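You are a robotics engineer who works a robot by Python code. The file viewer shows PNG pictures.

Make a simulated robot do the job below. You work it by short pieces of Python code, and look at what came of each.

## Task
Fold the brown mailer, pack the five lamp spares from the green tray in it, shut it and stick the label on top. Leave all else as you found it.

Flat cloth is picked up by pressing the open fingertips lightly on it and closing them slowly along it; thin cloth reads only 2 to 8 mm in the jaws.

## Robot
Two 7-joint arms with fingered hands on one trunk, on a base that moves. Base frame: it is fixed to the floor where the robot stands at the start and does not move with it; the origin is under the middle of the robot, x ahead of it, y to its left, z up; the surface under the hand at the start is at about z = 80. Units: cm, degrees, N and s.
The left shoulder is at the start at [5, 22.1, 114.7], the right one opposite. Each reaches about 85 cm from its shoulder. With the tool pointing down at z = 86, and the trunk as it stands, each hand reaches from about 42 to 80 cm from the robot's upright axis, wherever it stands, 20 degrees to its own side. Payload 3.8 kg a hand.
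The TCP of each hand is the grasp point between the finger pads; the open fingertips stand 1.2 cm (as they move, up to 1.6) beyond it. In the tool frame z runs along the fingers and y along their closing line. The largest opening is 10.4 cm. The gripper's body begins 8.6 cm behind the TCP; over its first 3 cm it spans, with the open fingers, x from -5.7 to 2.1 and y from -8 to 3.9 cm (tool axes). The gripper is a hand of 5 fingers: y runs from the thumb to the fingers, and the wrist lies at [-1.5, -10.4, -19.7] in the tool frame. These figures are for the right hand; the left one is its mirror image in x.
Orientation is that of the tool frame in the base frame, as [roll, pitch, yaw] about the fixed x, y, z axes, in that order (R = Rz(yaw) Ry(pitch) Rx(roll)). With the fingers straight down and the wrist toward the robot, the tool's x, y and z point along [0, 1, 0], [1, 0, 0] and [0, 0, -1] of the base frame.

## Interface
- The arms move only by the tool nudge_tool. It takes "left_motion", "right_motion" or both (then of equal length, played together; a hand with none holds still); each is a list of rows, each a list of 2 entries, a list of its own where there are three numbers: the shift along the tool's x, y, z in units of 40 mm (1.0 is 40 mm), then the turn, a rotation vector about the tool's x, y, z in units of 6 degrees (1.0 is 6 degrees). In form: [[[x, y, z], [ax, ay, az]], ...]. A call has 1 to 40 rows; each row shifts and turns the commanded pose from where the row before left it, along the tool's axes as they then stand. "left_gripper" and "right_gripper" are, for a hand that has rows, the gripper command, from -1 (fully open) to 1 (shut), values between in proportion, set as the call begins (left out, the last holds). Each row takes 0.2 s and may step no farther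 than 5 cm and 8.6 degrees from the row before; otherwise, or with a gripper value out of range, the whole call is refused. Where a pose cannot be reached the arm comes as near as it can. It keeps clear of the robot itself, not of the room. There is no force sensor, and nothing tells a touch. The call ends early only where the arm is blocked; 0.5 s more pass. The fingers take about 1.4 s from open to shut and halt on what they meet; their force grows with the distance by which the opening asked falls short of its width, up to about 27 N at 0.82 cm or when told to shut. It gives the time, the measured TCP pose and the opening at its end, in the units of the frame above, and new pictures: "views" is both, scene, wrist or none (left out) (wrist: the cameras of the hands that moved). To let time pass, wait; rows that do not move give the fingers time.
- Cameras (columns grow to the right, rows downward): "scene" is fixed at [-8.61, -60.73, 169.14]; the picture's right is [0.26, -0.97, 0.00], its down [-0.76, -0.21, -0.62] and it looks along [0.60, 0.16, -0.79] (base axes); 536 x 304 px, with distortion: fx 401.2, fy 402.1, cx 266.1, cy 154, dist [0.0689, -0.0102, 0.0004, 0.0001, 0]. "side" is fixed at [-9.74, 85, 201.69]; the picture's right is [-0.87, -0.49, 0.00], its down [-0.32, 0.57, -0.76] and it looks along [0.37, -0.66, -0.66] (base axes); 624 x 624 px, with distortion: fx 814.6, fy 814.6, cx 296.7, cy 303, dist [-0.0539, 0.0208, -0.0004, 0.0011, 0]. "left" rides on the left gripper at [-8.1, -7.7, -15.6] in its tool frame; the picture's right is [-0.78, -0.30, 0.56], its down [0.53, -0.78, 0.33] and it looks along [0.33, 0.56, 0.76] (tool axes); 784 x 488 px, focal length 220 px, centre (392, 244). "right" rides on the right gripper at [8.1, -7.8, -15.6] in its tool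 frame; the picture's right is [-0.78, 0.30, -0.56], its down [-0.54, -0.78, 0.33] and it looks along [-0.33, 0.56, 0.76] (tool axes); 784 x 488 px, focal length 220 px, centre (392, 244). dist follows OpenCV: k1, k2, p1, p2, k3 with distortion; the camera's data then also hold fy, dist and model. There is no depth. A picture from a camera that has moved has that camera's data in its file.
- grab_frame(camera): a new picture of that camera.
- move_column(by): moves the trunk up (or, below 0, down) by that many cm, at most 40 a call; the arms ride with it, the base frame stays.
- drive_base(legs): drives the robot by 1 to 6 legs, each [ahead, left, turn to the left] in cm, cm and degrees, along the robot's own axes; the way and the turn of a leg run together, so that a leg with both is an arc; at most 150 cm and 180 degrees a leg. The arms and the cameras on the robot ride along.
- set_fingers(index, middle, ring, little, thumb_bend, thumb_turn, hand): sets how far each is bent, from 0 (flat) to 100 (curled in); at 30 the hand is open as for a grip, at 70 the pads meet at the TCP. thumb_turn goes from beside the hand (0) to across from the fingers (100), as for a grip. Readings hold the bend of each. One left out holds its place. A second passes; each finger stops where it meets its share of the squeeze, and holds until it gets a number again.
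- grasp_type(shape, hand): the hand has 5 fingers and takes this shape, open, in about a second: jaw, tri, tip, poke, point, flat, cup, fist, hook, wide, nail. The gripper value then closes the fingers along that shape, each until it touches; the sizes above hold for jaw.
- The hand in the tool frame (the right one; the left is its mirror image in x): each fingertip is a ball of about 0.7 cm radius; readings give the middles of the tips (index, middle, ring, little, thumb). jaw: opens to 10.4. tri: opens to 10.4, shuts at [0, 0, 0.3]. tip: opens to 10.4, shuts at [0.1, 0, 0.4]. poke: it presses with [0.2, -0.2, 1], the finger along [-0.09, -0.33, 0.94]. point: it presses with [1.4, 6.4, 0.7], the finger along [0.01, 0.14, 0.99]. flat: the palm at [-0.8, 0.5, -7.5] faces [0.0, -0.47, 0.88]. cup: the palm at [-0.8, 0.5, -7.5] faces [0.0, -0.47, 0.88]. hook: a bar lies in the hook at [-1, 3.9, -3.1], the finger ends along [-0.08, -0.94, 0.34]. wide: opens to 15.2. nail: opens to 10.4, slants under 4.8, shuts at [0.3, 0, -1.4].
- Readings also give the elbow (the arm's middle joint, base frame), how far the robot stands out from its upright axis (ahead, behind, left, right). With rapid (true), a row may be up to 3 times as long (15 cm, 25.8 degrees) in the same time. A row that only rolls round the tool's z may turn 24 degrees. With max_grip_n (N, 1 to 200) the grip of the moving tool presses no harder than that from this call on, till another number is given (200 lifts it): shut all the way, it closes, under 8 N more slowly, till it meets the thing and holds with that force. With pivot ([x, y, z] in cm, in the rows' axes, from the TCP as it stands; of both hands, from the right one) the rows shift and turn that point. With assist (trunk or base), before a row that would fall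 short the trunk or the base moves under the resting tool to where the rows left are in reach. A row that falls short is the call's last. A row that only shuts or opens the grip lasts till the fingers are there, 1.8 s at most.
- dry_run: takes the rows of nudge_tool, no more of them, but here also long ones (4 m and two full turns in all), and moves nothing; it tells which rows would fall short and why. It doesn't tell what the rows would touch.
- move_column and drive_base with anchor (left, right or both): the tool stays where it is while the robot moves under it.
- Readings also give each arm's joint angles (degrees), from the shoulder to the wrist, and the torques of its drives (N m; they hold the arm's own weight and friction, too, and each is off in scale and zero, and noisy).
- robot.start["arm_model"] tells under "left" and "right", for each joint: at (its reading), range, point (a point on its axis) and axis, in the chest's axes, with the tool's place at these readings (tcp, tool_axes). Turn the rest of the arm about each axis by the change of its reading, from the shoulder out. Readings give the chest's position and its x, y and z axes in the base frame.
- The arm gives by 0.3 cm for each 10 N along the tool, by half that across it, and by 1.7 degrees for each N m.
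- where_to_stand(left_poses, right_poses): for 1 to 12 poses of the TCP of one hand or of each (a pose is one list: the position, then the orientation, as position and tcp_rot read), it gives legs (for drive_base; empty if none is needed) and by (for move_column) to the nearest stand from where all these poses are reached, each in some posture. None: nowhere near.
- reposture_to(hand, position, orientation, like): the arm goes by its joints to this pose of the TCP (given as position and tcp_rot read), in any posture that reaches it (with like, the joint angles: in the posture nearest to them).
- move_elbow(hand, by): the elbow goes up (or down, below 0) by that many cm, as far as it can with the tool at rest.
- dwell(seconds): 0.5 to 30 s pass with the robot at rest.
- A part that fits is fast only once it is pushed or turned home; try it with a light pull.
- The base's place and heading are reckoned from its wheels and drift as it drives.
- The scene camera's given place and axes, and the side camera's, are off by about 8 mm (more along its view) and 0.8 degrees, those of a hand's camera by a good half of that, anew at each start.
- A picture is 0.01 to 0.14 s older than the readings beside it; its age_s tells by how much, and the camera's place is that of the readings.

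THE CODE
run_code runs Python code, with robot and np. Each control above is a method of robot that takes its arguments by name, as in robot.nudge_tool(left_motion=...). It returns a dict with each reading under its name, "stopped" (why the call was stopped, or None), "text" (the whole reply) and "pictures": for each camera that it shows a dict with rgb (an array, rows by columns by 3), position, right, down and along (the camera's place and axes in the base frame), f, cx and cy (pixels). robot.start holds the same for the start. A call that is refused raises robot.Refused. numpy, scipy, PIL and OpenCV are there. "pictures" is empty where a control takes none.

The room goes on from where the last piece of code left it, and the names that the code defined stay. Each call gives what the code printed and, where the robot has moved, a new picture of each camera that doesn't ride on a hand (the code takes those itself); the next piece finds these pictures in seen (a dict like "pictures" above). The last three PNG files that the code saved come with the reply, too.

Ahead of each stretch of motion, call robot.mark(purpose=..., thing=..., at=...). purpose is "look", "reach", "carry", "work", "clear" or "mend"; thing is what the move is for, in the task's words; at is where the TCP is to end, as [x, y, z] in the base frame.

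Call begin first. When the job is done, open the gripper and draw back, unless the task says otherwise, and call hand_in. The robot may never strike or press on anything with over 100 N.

Request:
begin()

```text
The code runs in /workdir/runs/start0.
time_s: 0.0
left_position: [57.78, 3.21, 91.38]
left_tcp_rot: [179.9, -0.1, 90.1]
left_finger_gap: 10.37
left_shape: jaw
left_bend: [30.0, 30.0, 30.0, 30.0, 30.0, 97.0]
left_fingertips: [[-0.62, 5.77, 0.32], [1.09, 5.86, 0.39], [2.75, 6.0, -0.03], [4.35, 5.59, -1.89], [-0.01, -5.85, 0.16]]
left_joint angles: [50.5, 7.5, -36.5, 96.4, 9.3, -96.2, 37.2]
left_joint torques: [11.38, -3.61, 4.35, 7.33, -0.59, 0.96, 0.13]
left_elbow: [26.39, 24.21, 94.84]
right_position: [44.77, -42.9, 100.92]
right_tcp_rot: [180.0, 0.0, 90.0]
right_finger_gap: 10.35
right_shape: jaw
right_bend: [30.0, 30.0, 30.0, 30.0, 30.0, 97.0]
right_fingertips: [[0.6, 5.81, 0.2], [-1.18, 5.92, 0.32], [-2.77, 5.93, -0.09], [-4.27, 5.7, -1.91], [-0.02, -5.9, 0.22]]
right_joint angles: [33.8, 116.5, -29.4, 117.4, 99.5, -42.6, 18.7]
right_joint torques: [6.47, 11.8, 7.45, -4.04, -0.11, 0.5, 0.02]
right_elbow: [2.09, -48.98, 126.74]
trunk travel left (down, up): [-22.5, 23.1]
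robot x, y, heading: [0.11, -0.02, 0.2]
stands out: [65.3, 31.6, 30.9, 55.9]
chest position: [1.02, 0.01, 115.12]
chest axes: [[0.99, 0.0, -0.141], [0.0, 1.0, 0.0001], [0.141, -0.0001, 0.99]]
at 0 s; pictures: scene, side
```

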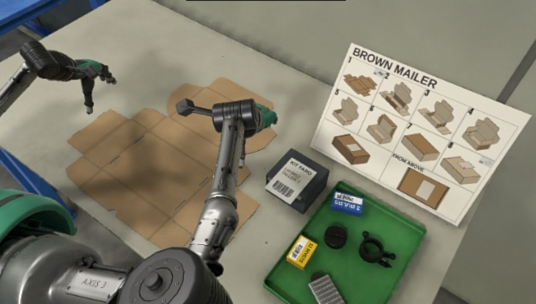

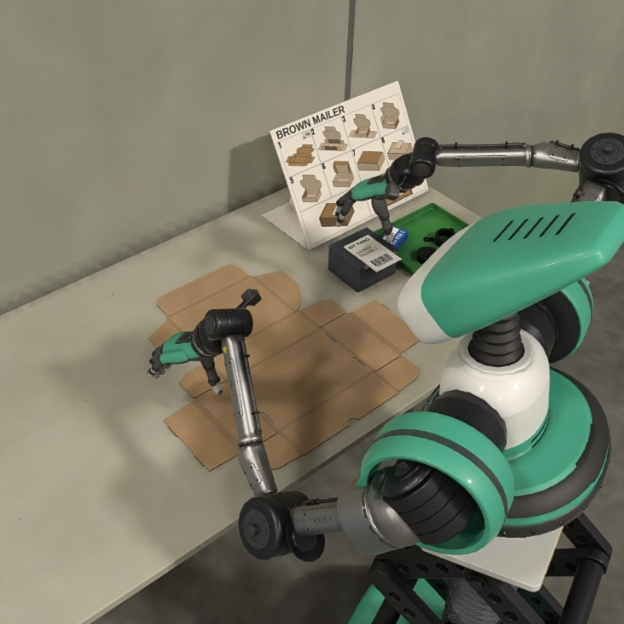

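```python
from PIL import Image
import cv2, os, json
print(robot.start.keys())
print(robot.start['text'])
print(robot.start['arm_model'])
P={}
for c in ['scene','side','left','right']:
    r=robot.grab_frame(camera=c)
    P[c]=r['pictures'][c]
    print(c,{k:v for k,v in P[c].items() if k!='rgb'})
def save(img,name,scale=1,box=None):
    a=img
    if box: a=a[box[1]:box[3],box[0]:box[2]]
    if scale!=1: a=cv2.resize(a,None,fx=scale,fy=scale,interpolation=cv2.INTER_CUBIC)
    Image.fromarray(a).save(name)
save(P['scene']['rgb'],'scene.png',3)
save(P['left']['rgb'],'left.png',2)
save(P['right']['rgb'],'right.png',2)
```

```text
dict_keys(['stopped', 'text', 'time_s', 'left_position', 'left_tcp_rot', 'left_finger_gap', 'left_shape', 'left_bend', 'left_fingertips', 'left_joint angles', 'left_joint torques', 'left_elbow', 'right_position', 'right_tcp_rot', 'right_finger_gap', 'right_shape', 'right_bend', 'right_fingertips', 'right_joint angles', 'right_joint torques', 'right_elbow', 'trunk travel left (down, up)', 'robot x, y, heading', 'stands out', 'chest position', 'chest axes', 'pictures', 'arm_model'])
time_s: 0.0
left_position: [57.78, 3.21, 91.38]
left_tcp_rot: [179.9, -0.1, 90.1]
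left_finger_gap: 10.37
left_shape: jaw
left_bend: [30.0, 30.0, 30.0, 30.0, 30.0, 97.0]
left_fingertips: [[-0.62, 5.77, 0.32], [1.09, 5.86, 0.39], [2.75, 6.0, -0.03], [4.35, 5.59, -1.89], [-0.01, -5.85, 0.16]]
left_joint angles: [50.5, 7.5, -36.5, 96.4, 9.3, -96.2, 37.2]
left_joint torques: [11.38, -3.61, 4.35, 7.33, -0.59, 0.96, 0.13]
left_elbow: [26.39, 24.21, 94.84]
right_position: [44.77, -42.9, 100.92]
right_tcp_rot: [180.0, 0.0, 90.0]
right_finger_gap: 10.35
right_shape: jaw
right_bend: [30.0, 30.0, 30.0, 30.0, 30.0, 97.0]
right_fingertips: [[0.6, 5.81, 0.2], [-1.18, 5.92, 0.32], [-2.77, 5.93, -0.09], [-4.27, 5.7, -1.91], [-0.02, -5.9, 0.22]]
right_joint angles: [33.8, 116.5, -29.4, 117.4, 99.5, -42.6, 18.7]
right_joint torques: [6.47, 11.8, 7.45, -4.04, -0.11, 0.5, 0.02]
right_elbow: [2.09, -48.98, 126.74]
trunk travel left (down, up): [-22.5, 23.1]
robot x, y, heading: [0.11, -0.02, 0.2]
stands out: [65.3, 31.6, 30.9, 55.9]
chest position: [1.02, 0.01, 115.12]
chest axes: [[0.99, 0.0, -0.141], [0.0, 1.0, 0.0001], [0.141, -0.0001, 0.99]]
{'left': {'at': [50.49, 7.51, -36.55, 96.37, 9.28, -96.17, 37.21], 'range': [[-66.0, 170.0], [-23.0, 147.0], [-147.0, 147.0], [2.0, 144.0], [-164.0, 164.0], [-115.0, 115.0], [-172.0, 172.0]], 'point': [[3.97, 15.22, 0.02], [3.97, 22.12, 0.02], [10.67, 23.27, -5.5], [28.0, 24.19, -16.71], [35.5, 18.07, -11.69], [46.27, 4.66, 2.51], [50.16, 4.66, -1.37]], 'axis': [[0.0, -1.0, 0.0001], [0.6361, 0.0001, 0.7716], [-0.765, -0.1305, 0.6306], [-0.2978, -0.7965, -0.5262], [-0.4826, 0.6012, -0.6369], [-0.4268, -0.7965, -0.4284], [-0.7085, 0.0001, 0.7057]], 'slides': [False, False, False, False, False, False, False], 'tcp': [59.39, 3.16, -15.54], 'tool_axes': [[0.0, 1.0, -0.0001], [0.99, 0.0, 0.1411], [0.1411, -0.0001, -0.99]]}, 'right': {'at':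 [33.81, 116.5, -29.44, 117.45, 99.46, -42.62, 18.71], 'range': [[-66.0, 170.0], [-23.0, 147.0], [-147.0, 147.0], [2.0, 144.0], [-164.0, 164.0], [-115.0, 115.0], [-172.0, 172.0]], 'point': [[3.97, -15.2, 0.02], [3.97, -22.1, 0.03], [1.79, -29.94, 3.27], [-0.42, -48.88, 11.21], [10.47, -49.24, 11.66], [32.19, -44.38, 10.21], [36.09, -44.38, 6.33]], 'axis': [[0.0, -1.0, 0.0001], [-0.8308, 0.0, -0.5566], [-0.2484, -0.8949, 0.3708], [-0.0255, 0.3887, 0.921], [0.9738, 0.2178, -0.065], [0.227, -0.947, 0.2274], [0.7085, 0.0004, -0.7057]], 'slides': [False, False, False, False, False, False, False], 'tcp': [45.31, -42.88, -7.84], 'tool_axes': [[-0.0006, 1.0, -0.0001], [0.99, 0.0006, 0.1411], [0.1411, 0.0, -0.99]]}}
scene {'position': array([ -8.61, -60.73, 169.14]), 'right': array([ 0.2617, -0.9652,  0.    ]), 'down': array([-0.7581, -0.2055, -0.6189]), 'along': array([ 0.5973,  0.1619, -0.7855]), 'f': 401.2, 'cx': 266.1, 'cy': 154.0, 'fy': 402.1, 'dist': array([ 0.0689, -0.0102,  0.0004,  0.0001,  0.    ]), 'model': 'radial', 'age_s': 0.025}
side {'position': array([ -9.74,  85.  , 201.69]), 'right': array([-0.8736, -0.4866,  0.    ]), 'down': array([-0.3189,  0.5726, -0.7552]), 'along': array([ 0.3675, -0.6598, -0.6555]), 'f': 814.6, 'cx': 296.7, 'cy': 303.0, 'fy': 814.6, 'dist': array([-0.0539,  0.0208, -0.0004,  0.0011,  0.    ]), 'model': 'radial', 'age_s': 0.019}
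left {'position': array([ 49.87,  -5.09, 107.1 ]), 'right': array([-0.2962, -0.7754, -0.5576]), 'down': array([-0.7773,  0.535 , -0.3312]), 'along': array([ 0.5551,  0.3354, -0.7612]), 'f': 219.7, 'cx': 392.0, 'cy': 244.0, 'age_s': 0.031}
right {'position': array([ 37.19, -34.69, 116.61]), 'right': array([ 0.2975, -0.7761,  0.556 ]), 'down': array([-0.7756, -0.5361, -0.3332]), 'along': array([ 0.5567, -0.3321, -0.7615]), 'f': 219.7, 'cx': 392.0, 'cy': 244.0, 'age_s': 0.044}
at 0 s; pictures: scene.png, left.png, right.png
```

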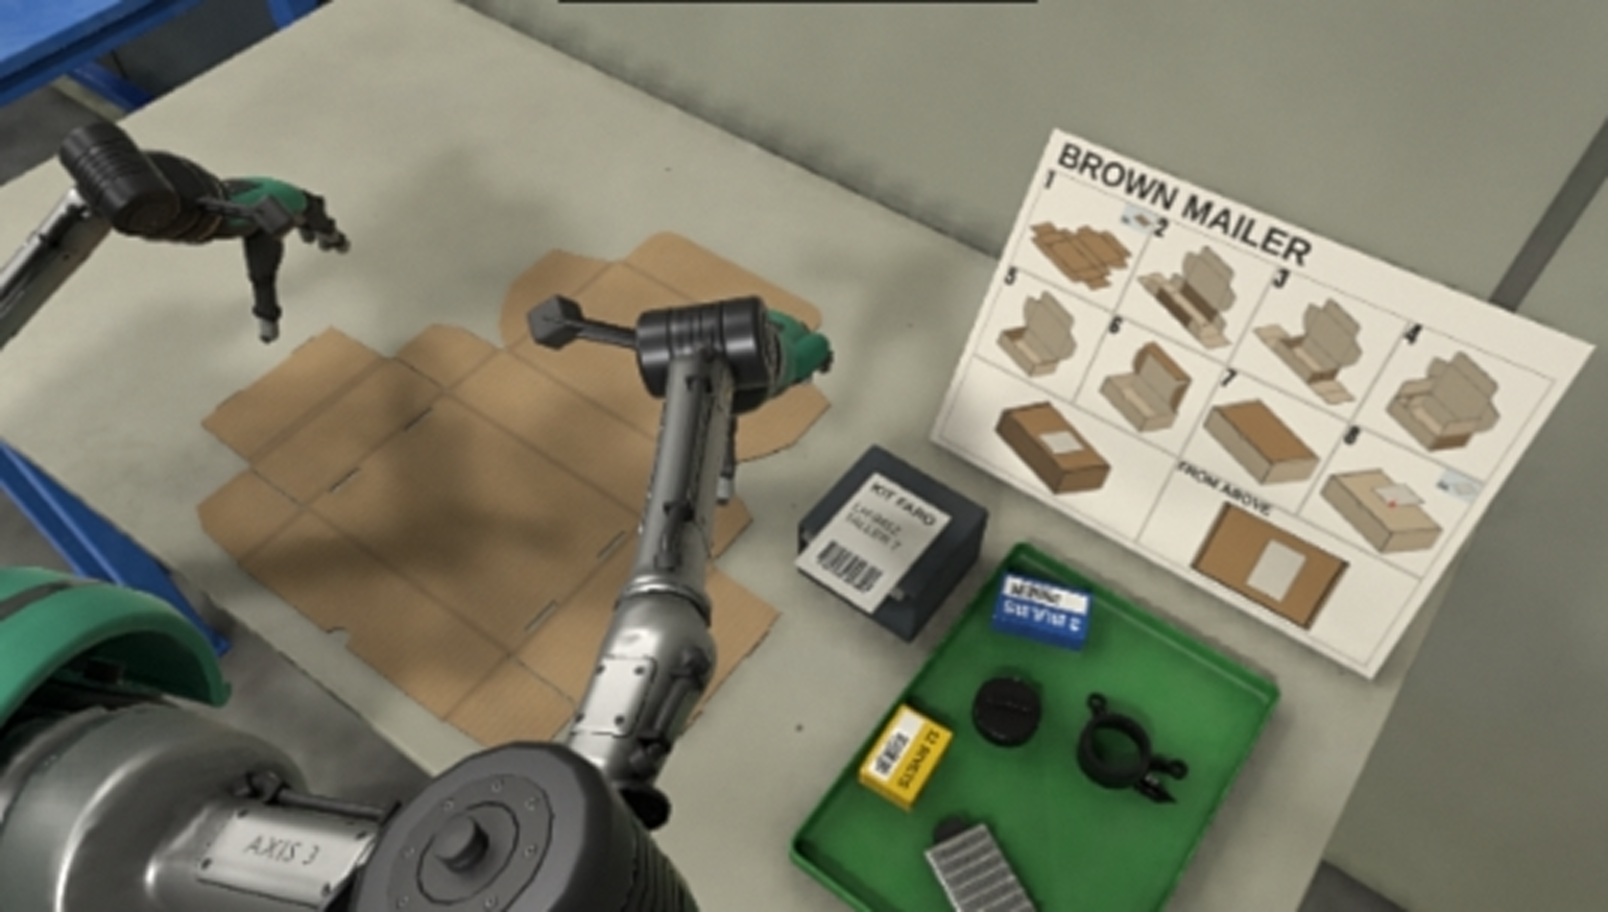

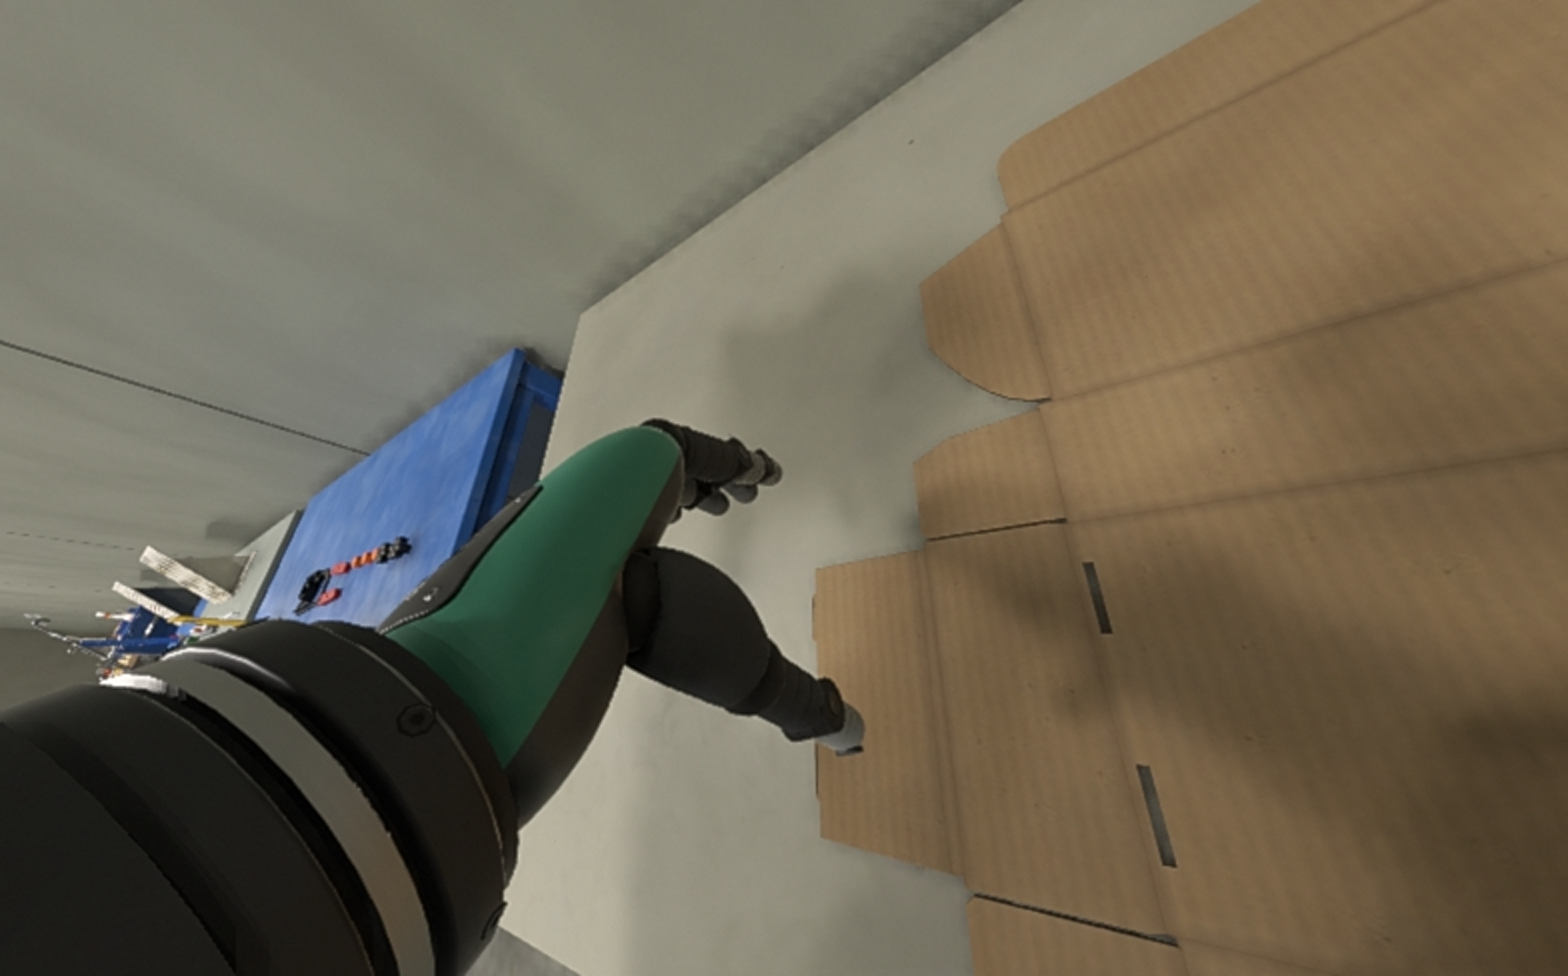

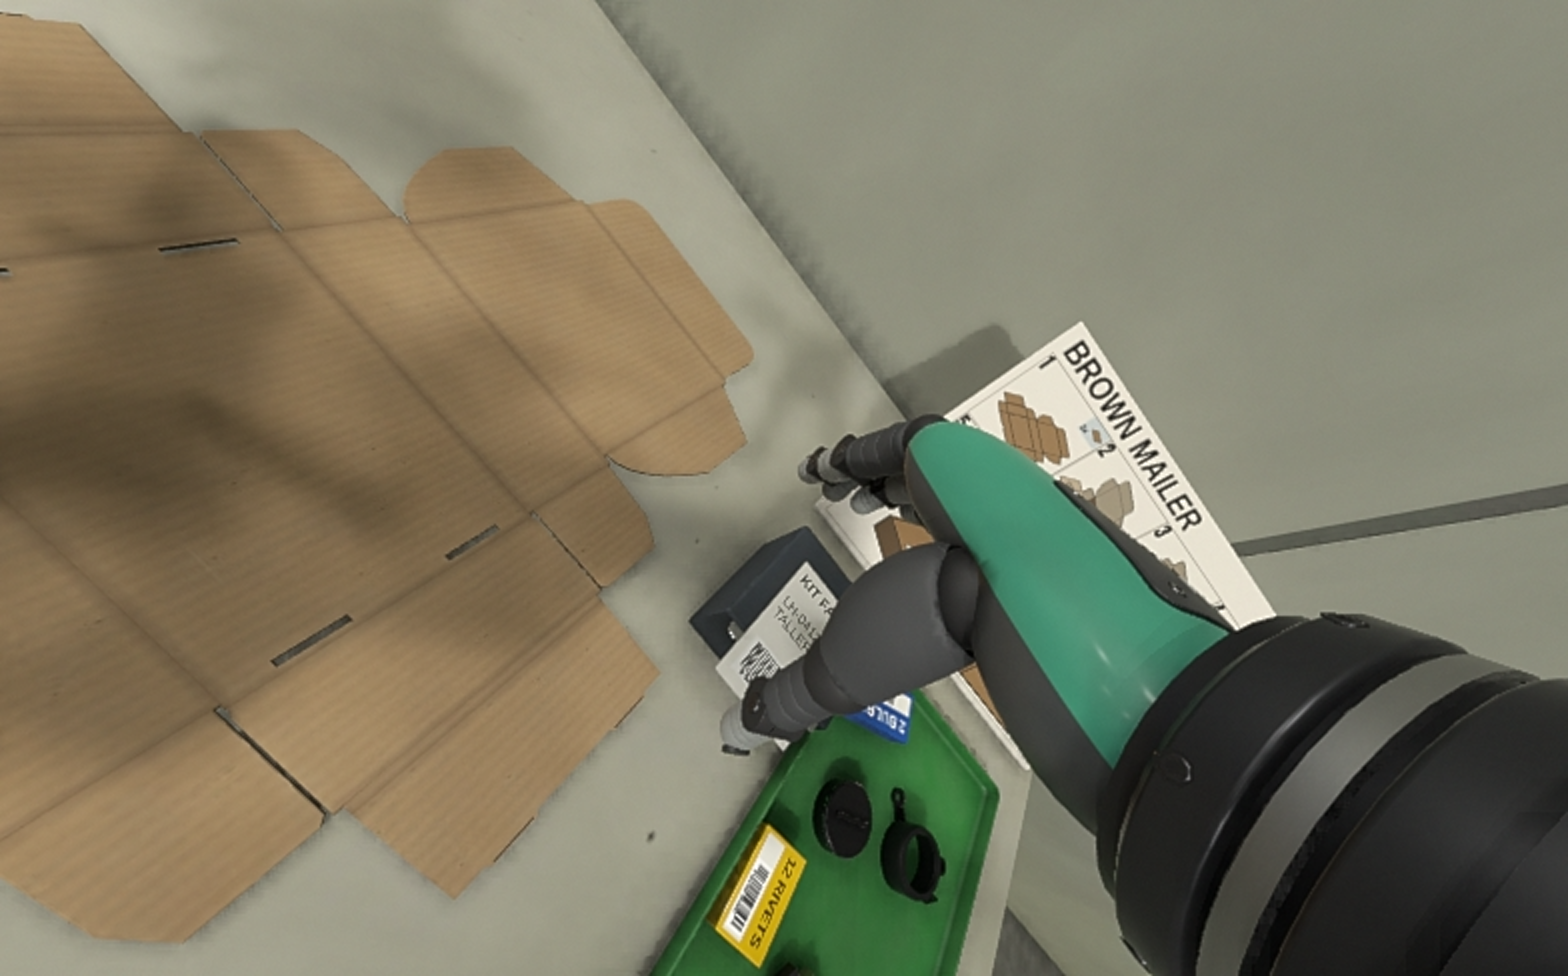

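```python
def camK(p):
    K=np.array([[p['f'],0,p['cx']],[0,p.get('fy',p['f']),p['cy']],[0,0,1.]])
    d=np.array(p.get('dist',np.zeros(5)),float)
    R=np.array([p['right'],p['down'],p['along']],float)
    return K,d,R,np.array(p['position'],float)
def proj(p,X):
    K,d,R,C=camK(p)
    X=np.asarray(X,float); sh=X.shape[:-1]
    Y=(X.reshape(-1,3)-C)@R.T
    z=Y[:,2].copy(); z[z<1e-3]=1e-3
    x=Y[:,0]/z;y=Y[:,1]/z
    r2=x*x+y*y
    k=1+d[0]*r2+d[1]*r2**2+d[4]*r2**3
    xd=x*k+2*d[2]*x*y+d[3]*(r2+2*x*x); yd=y*k+d[2]*(r2+2*y*y)+2*d[3]*x*y
    u=np.stack([K[0,0]*xd+K[0,2],K[1,1]*yd+K[1,2]],-1)
    if np.any(d!=0): u[r2>1.5]=-1e4
    return u.reshape(sh+(2,))
def ray(p,uv):
    K,d,R,C=camK(p)
    n=cv2.undistortPoints(np.array(uv,float).reshape(-1,1,2),K,d).reshape(-1,2)
    v=np.c_[n,np.ones(len(n))]@R
    return C,v/np.linalg.norm(v,axis=1,keepdims=True)
def onz(p,uv,z):
    C,v=ray(p,uv)
    t=(z-C[2])/v[:,2]
    return C+v*t[:,None]
def tri(obs):
    A=np.zeros((3,3));b=np.zeros(3)
    L=[]
    for p,uv in obs:
        C,v=ray(p,uv);v=v[0]
        M=np.eye(3)-np.outer(v,v);A+=M;b+=M@C;L.append((M,C))
    X=np.linalg.solve(A,b)
    return X,[float(np.linalg.norm(M@(X-C))) for M,C in L]
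def ortho(p,z,x0,x1,y0,y1,s=15,grid=5):
    # image up = +x, image right = -y
    xs=x1-np.arange(int((x1-x0)*s))/s; ys=y1-np.arange(int((y1-y0)*s))/s
    X=np.stack(np.broadcast_arrays(xs[:,None],ys[None,:],z),-1)
    u=proj(p,X).astype(np.float32)
    im=cv2.remap(p['rgb'],u[...,0],u[...,1],cv2.INTER_CUBIC)
    im=np.ascontiguousarray(im)
    if grid:
        ov=im.copy()
        for x in np.arange(np.ceil(x0/grid)*grid,x1+.01,grid):
            r=int(round((x1-x)*s));cv2.line(ov,(0,r),(im.shape[1],r),(0,255,255),1)
        for y in np.arange(np.ceil(y0/grid)*grid,y1+.01,grid):
            c=int(round((y1-y)*s));cv2.line(ov,(c,0),(c,im.shape[0]),(0,255,255),1)
        im=cv2.addWeighted(im,.75,ov,.25,0)
        for x in np.arange(np.ceil(x0/grid)*grid,x1+.01,grid):
            cv2.putText(im,'%g'%x,(2,int((x1-x)*s)-2),0,.45,(255,255,0),1)
        for y in np.arange(np.ceil(y0/grid)*grid,y1+.01,grid):
            cv2.putText(im,'%g'%y,(int((y1-y)*s)+2,12),0,.45,(255,255,0),1)
    return im
def rect(p,quad,w,h):
    H=cv2.getPerspectiveTransform(np.float32(quad),np.float32([[0,0],[w,0],[w,h],[0,h]]))
    return cv2.warpPerspective(p['rgb'],H,(w,h),flags=cv2.INTER_LANCZOS4)
card=rect(P['scene'],np.array([[1055,128],[1597,346],[1372,680],[930,437]])/3-1/3,1500,1100)
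save(card,'card.png')
save(ortho(P['right'],80,15,85,-60,20,s=16),'o_right.png')
save(ortho(P['side'],80,15,85,-60,20,s=16),'o_side.png')
```

```text
at 0 s; pictures: card.png, o_right.png, o_side.png
```

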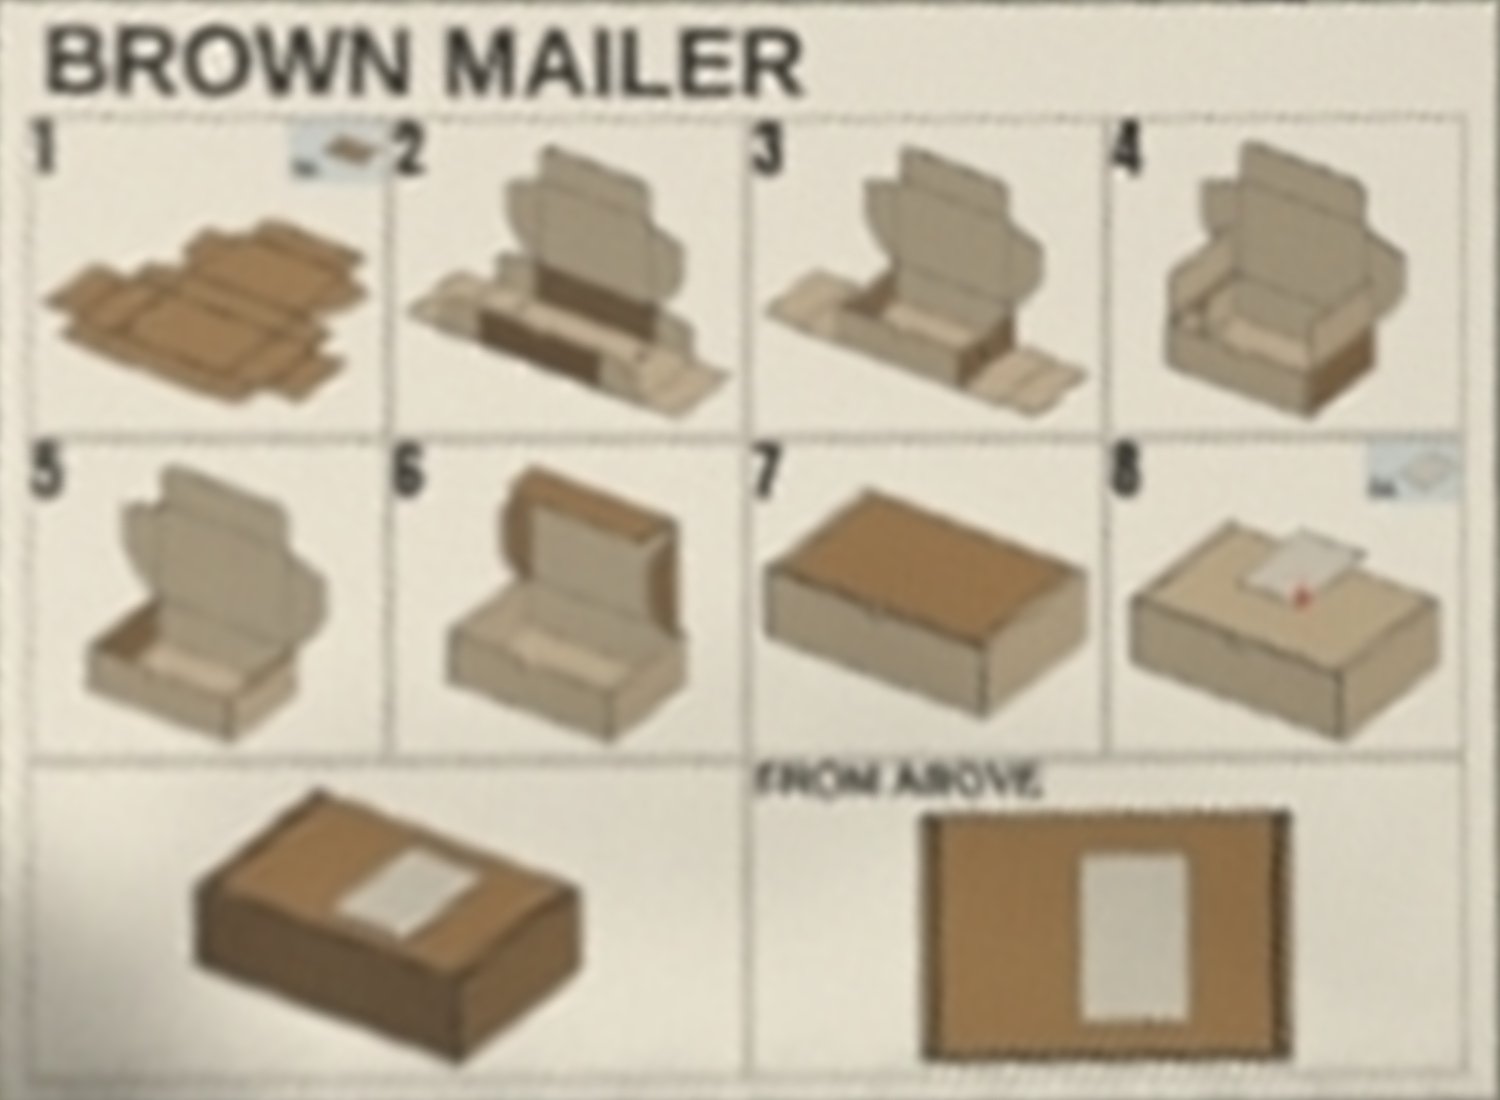

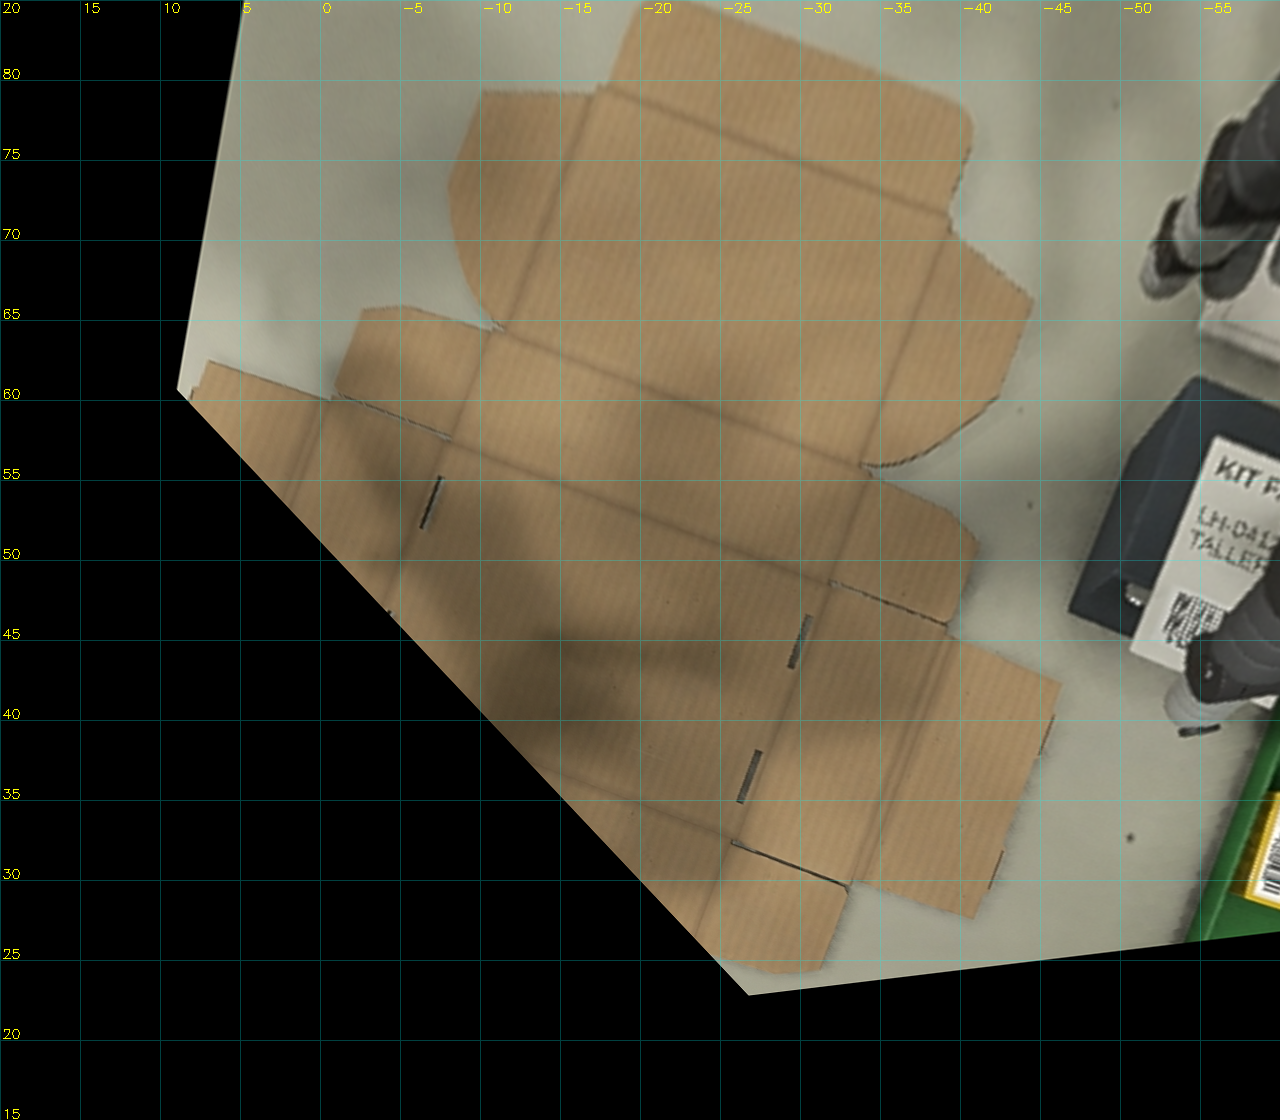

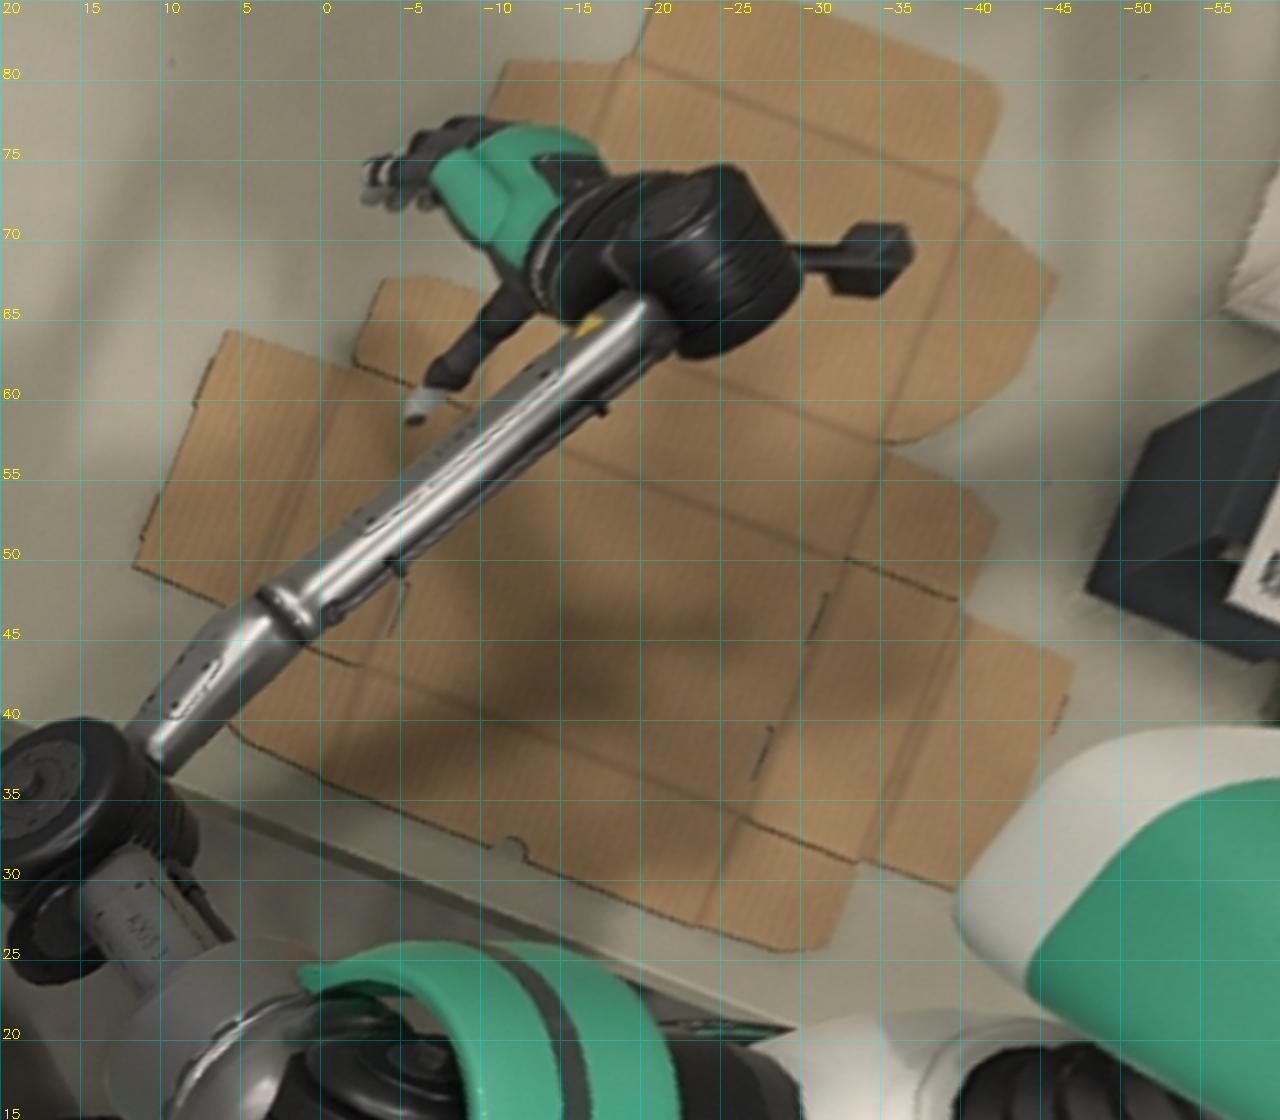

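```python
def avg(c,n=8):
    ims=[];p=None
    for i in range(n):
        p=robot.grab_frame(camera=c)['pictures'][c]; ims.append(p['rgb'].astype(np.float32))
    print(c,'std',np.std(ims,0).mean())
    q=dict(p);q['rgb']=np.mean(ims,0).round().astype(np.uint8);return q
P0={c:avg(c,4) for c in ['scene','side','left','right']}
save(ortho(P0['left'],80,15,95,-60,20,s=15),'o_left.png')
save(ortho(P0['scene'],80,-5,95,-100,20,s=12),'o_scene.png')
save(P0['side']['rgb'],'side.png',4,(240,60,560,330))
```

```text
scene std 0.62371415
side std 0.6135198
left std 1.2303507
right std 4.546019
at 0 s; pictures: o_left.png, o_scene.png, side.png
```

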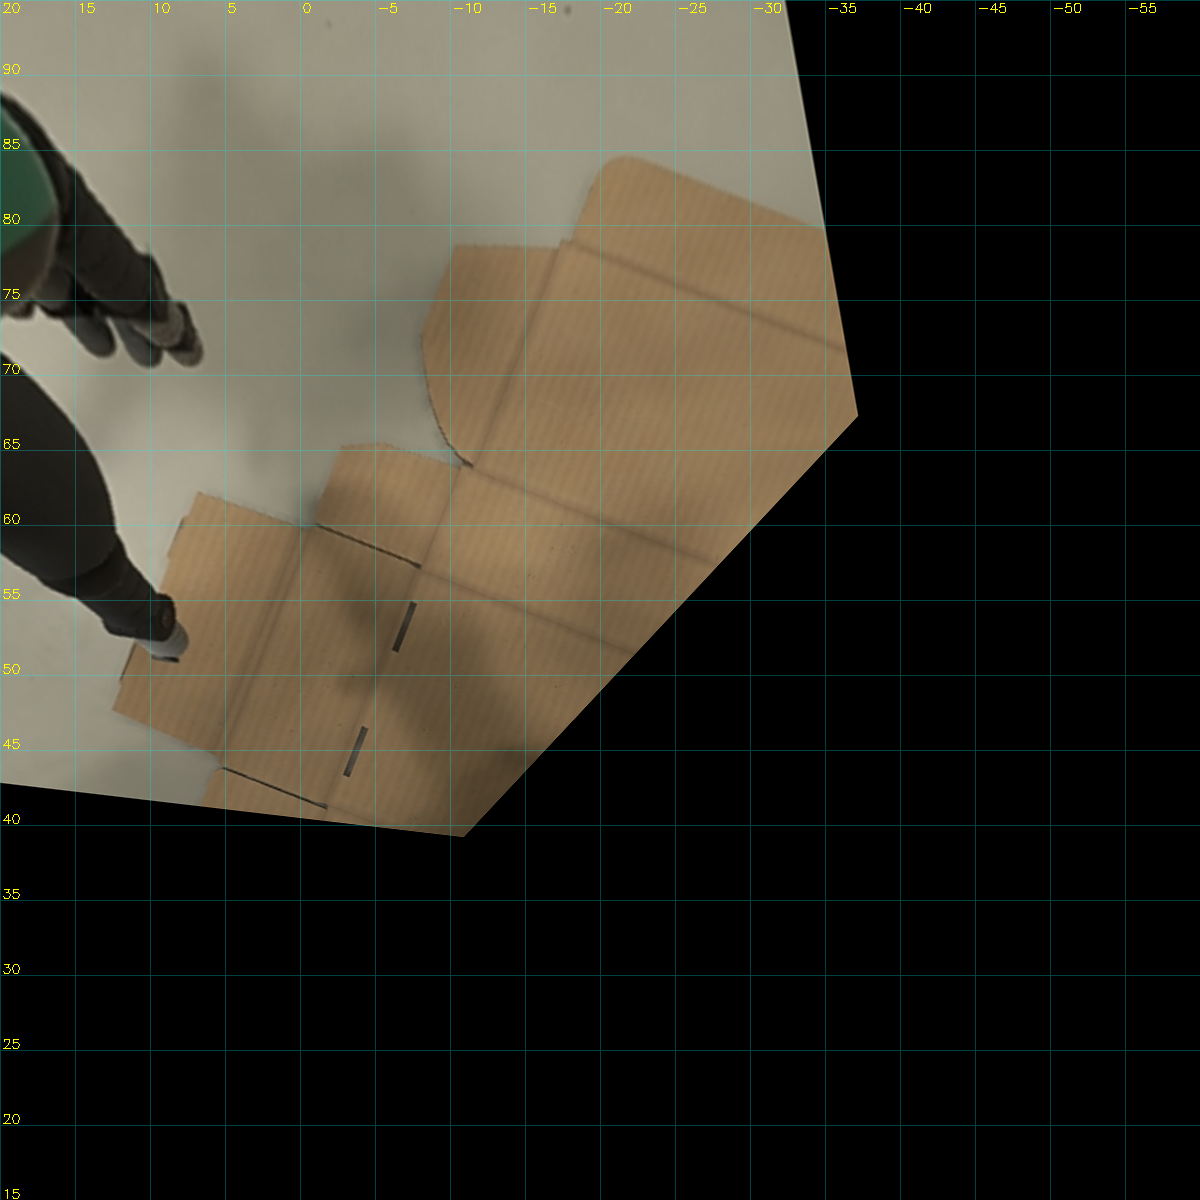

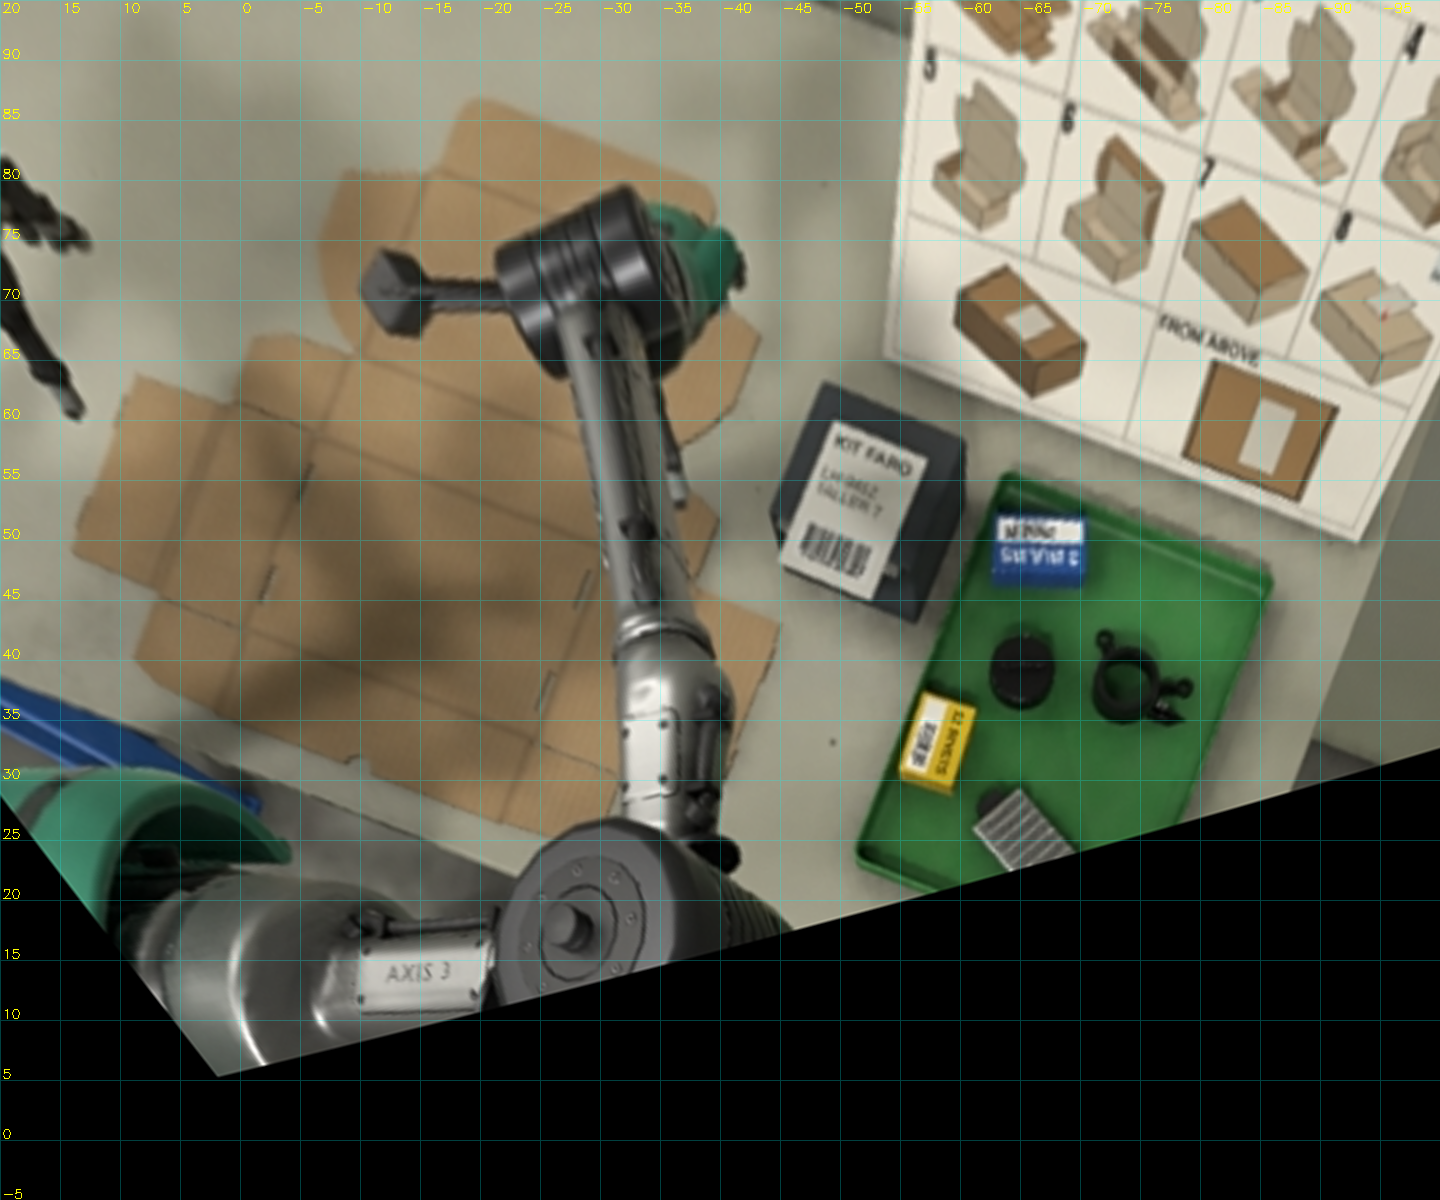

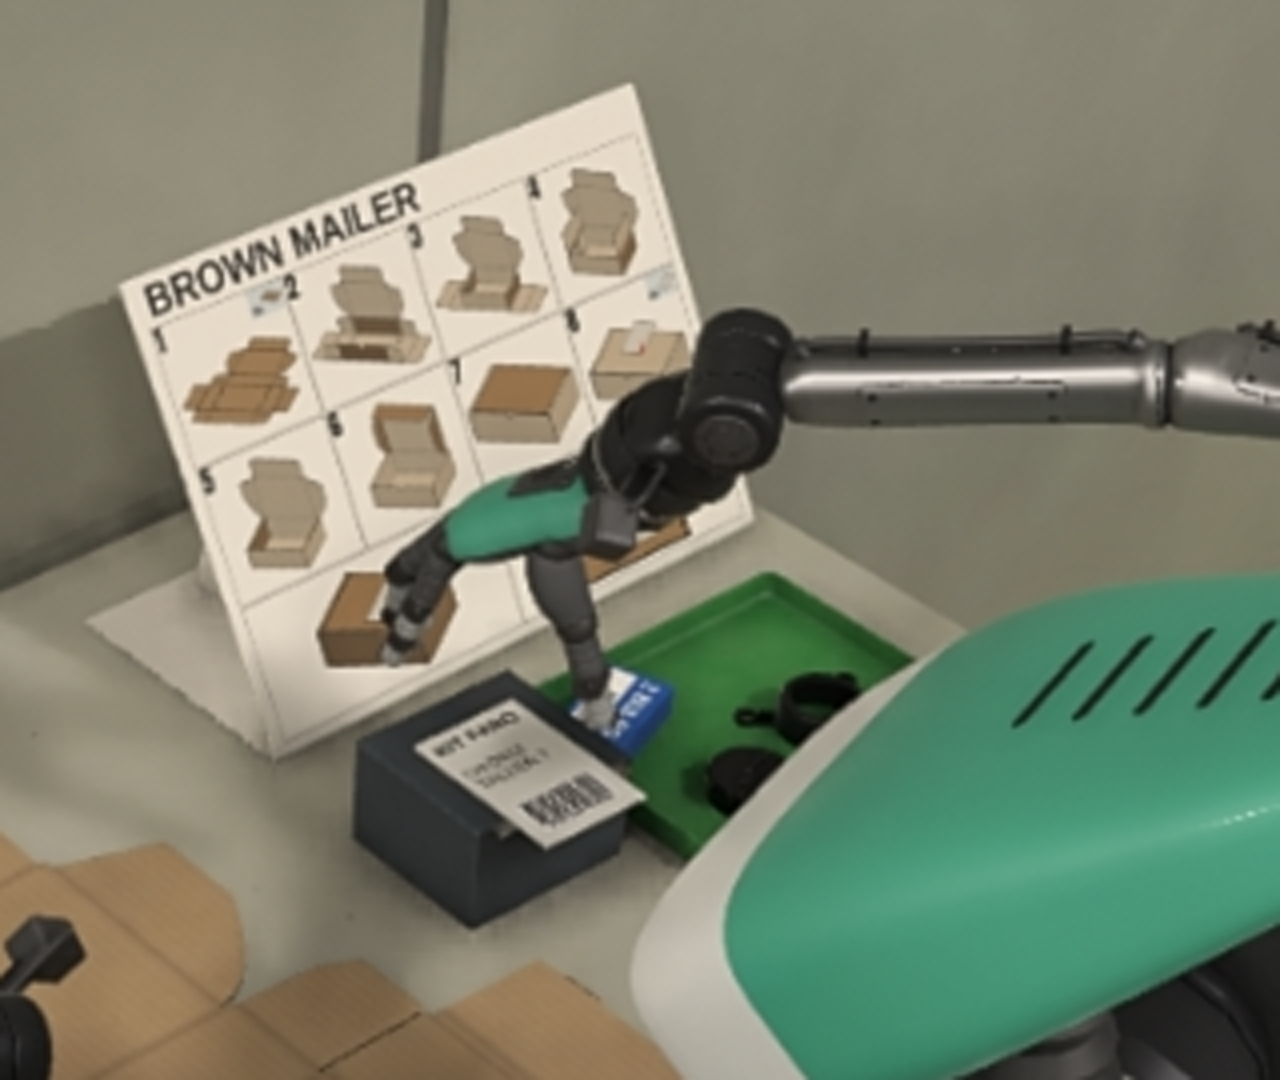

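```python
from scipy.spatial.transform import Rotation as Rot
class Frame:
    def __init__(s,x,y,yaw,z=80.0):
        s.o=np.array([x,y,z]);s.yaw=yaw;s.R=Rot.from_euler('z',yaw,degrees=True).as_matrix()
    def w(s,p): return np.asarray(p,float)@s.R.T+s.o
    def l(s,p): return (np.asarray(p,float)-s.o)@s.R
B0=Frame(44.85,-16.85,-20)
def orthoF(p,F,h,u0,u1,v0,v1,s=20,grid=5):
    us=u1-np.arange(int((u1-u0)*s))/s; vs=v1-np.arange(int((v1-v0)*s))/s
    X=F.w(np.stack(np.broadcast_arrays(us[:,None],vs[None,:],float(h)),-1))
    u=proj(p,X).astype(np.float32)
    im=np.ascontiguousarray(cv2.remap(p['rgb'],u[...,0],u[...,1],cv2.INTER_CUBIC))
    if grid:
        ov=im.copy()
        for x in np.arange(np.ceil(u0/grid)*grid,u1+.01,grid):
            r=int(round((u1-x)*s));cv2.line(ov,(0,r),(im.shape[1],r),(0,255,255),1)
        for y in np.arange(np.ceil(v0/grid)*grid,v1+.01,grid):
            c=int(round((v1-y)*s));cv2.line(ov,(c,0),(c,im.shape[0]),(0,255,255),1)
        im=cv2.addWeighted(im,.8,ov,.2,0)
        for x in np.arange(np.ceil(u0/grid)*grid,u1+.01,grid):
            cv2.putText(im,'%g'%x,(2,int((u1-x)*s)-2),0,.45,(255,255,0),1)
        for y in np.arange(np.ceil(v0/grid)*grid,v1+.01,grid):
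            cv2.putText(im,'%g'%y,(int((v1-y)*s)+2,12),0,.45,(255,255,0),1)
    return im
for c in ['left','right','side']:
    save(orthoF(P0[c],B0,0,-22,43,-35,35),'b_%s.png'%c)
```

```text
at 0 s; pictures: b_left.png, b_right.png, b_side.png
```

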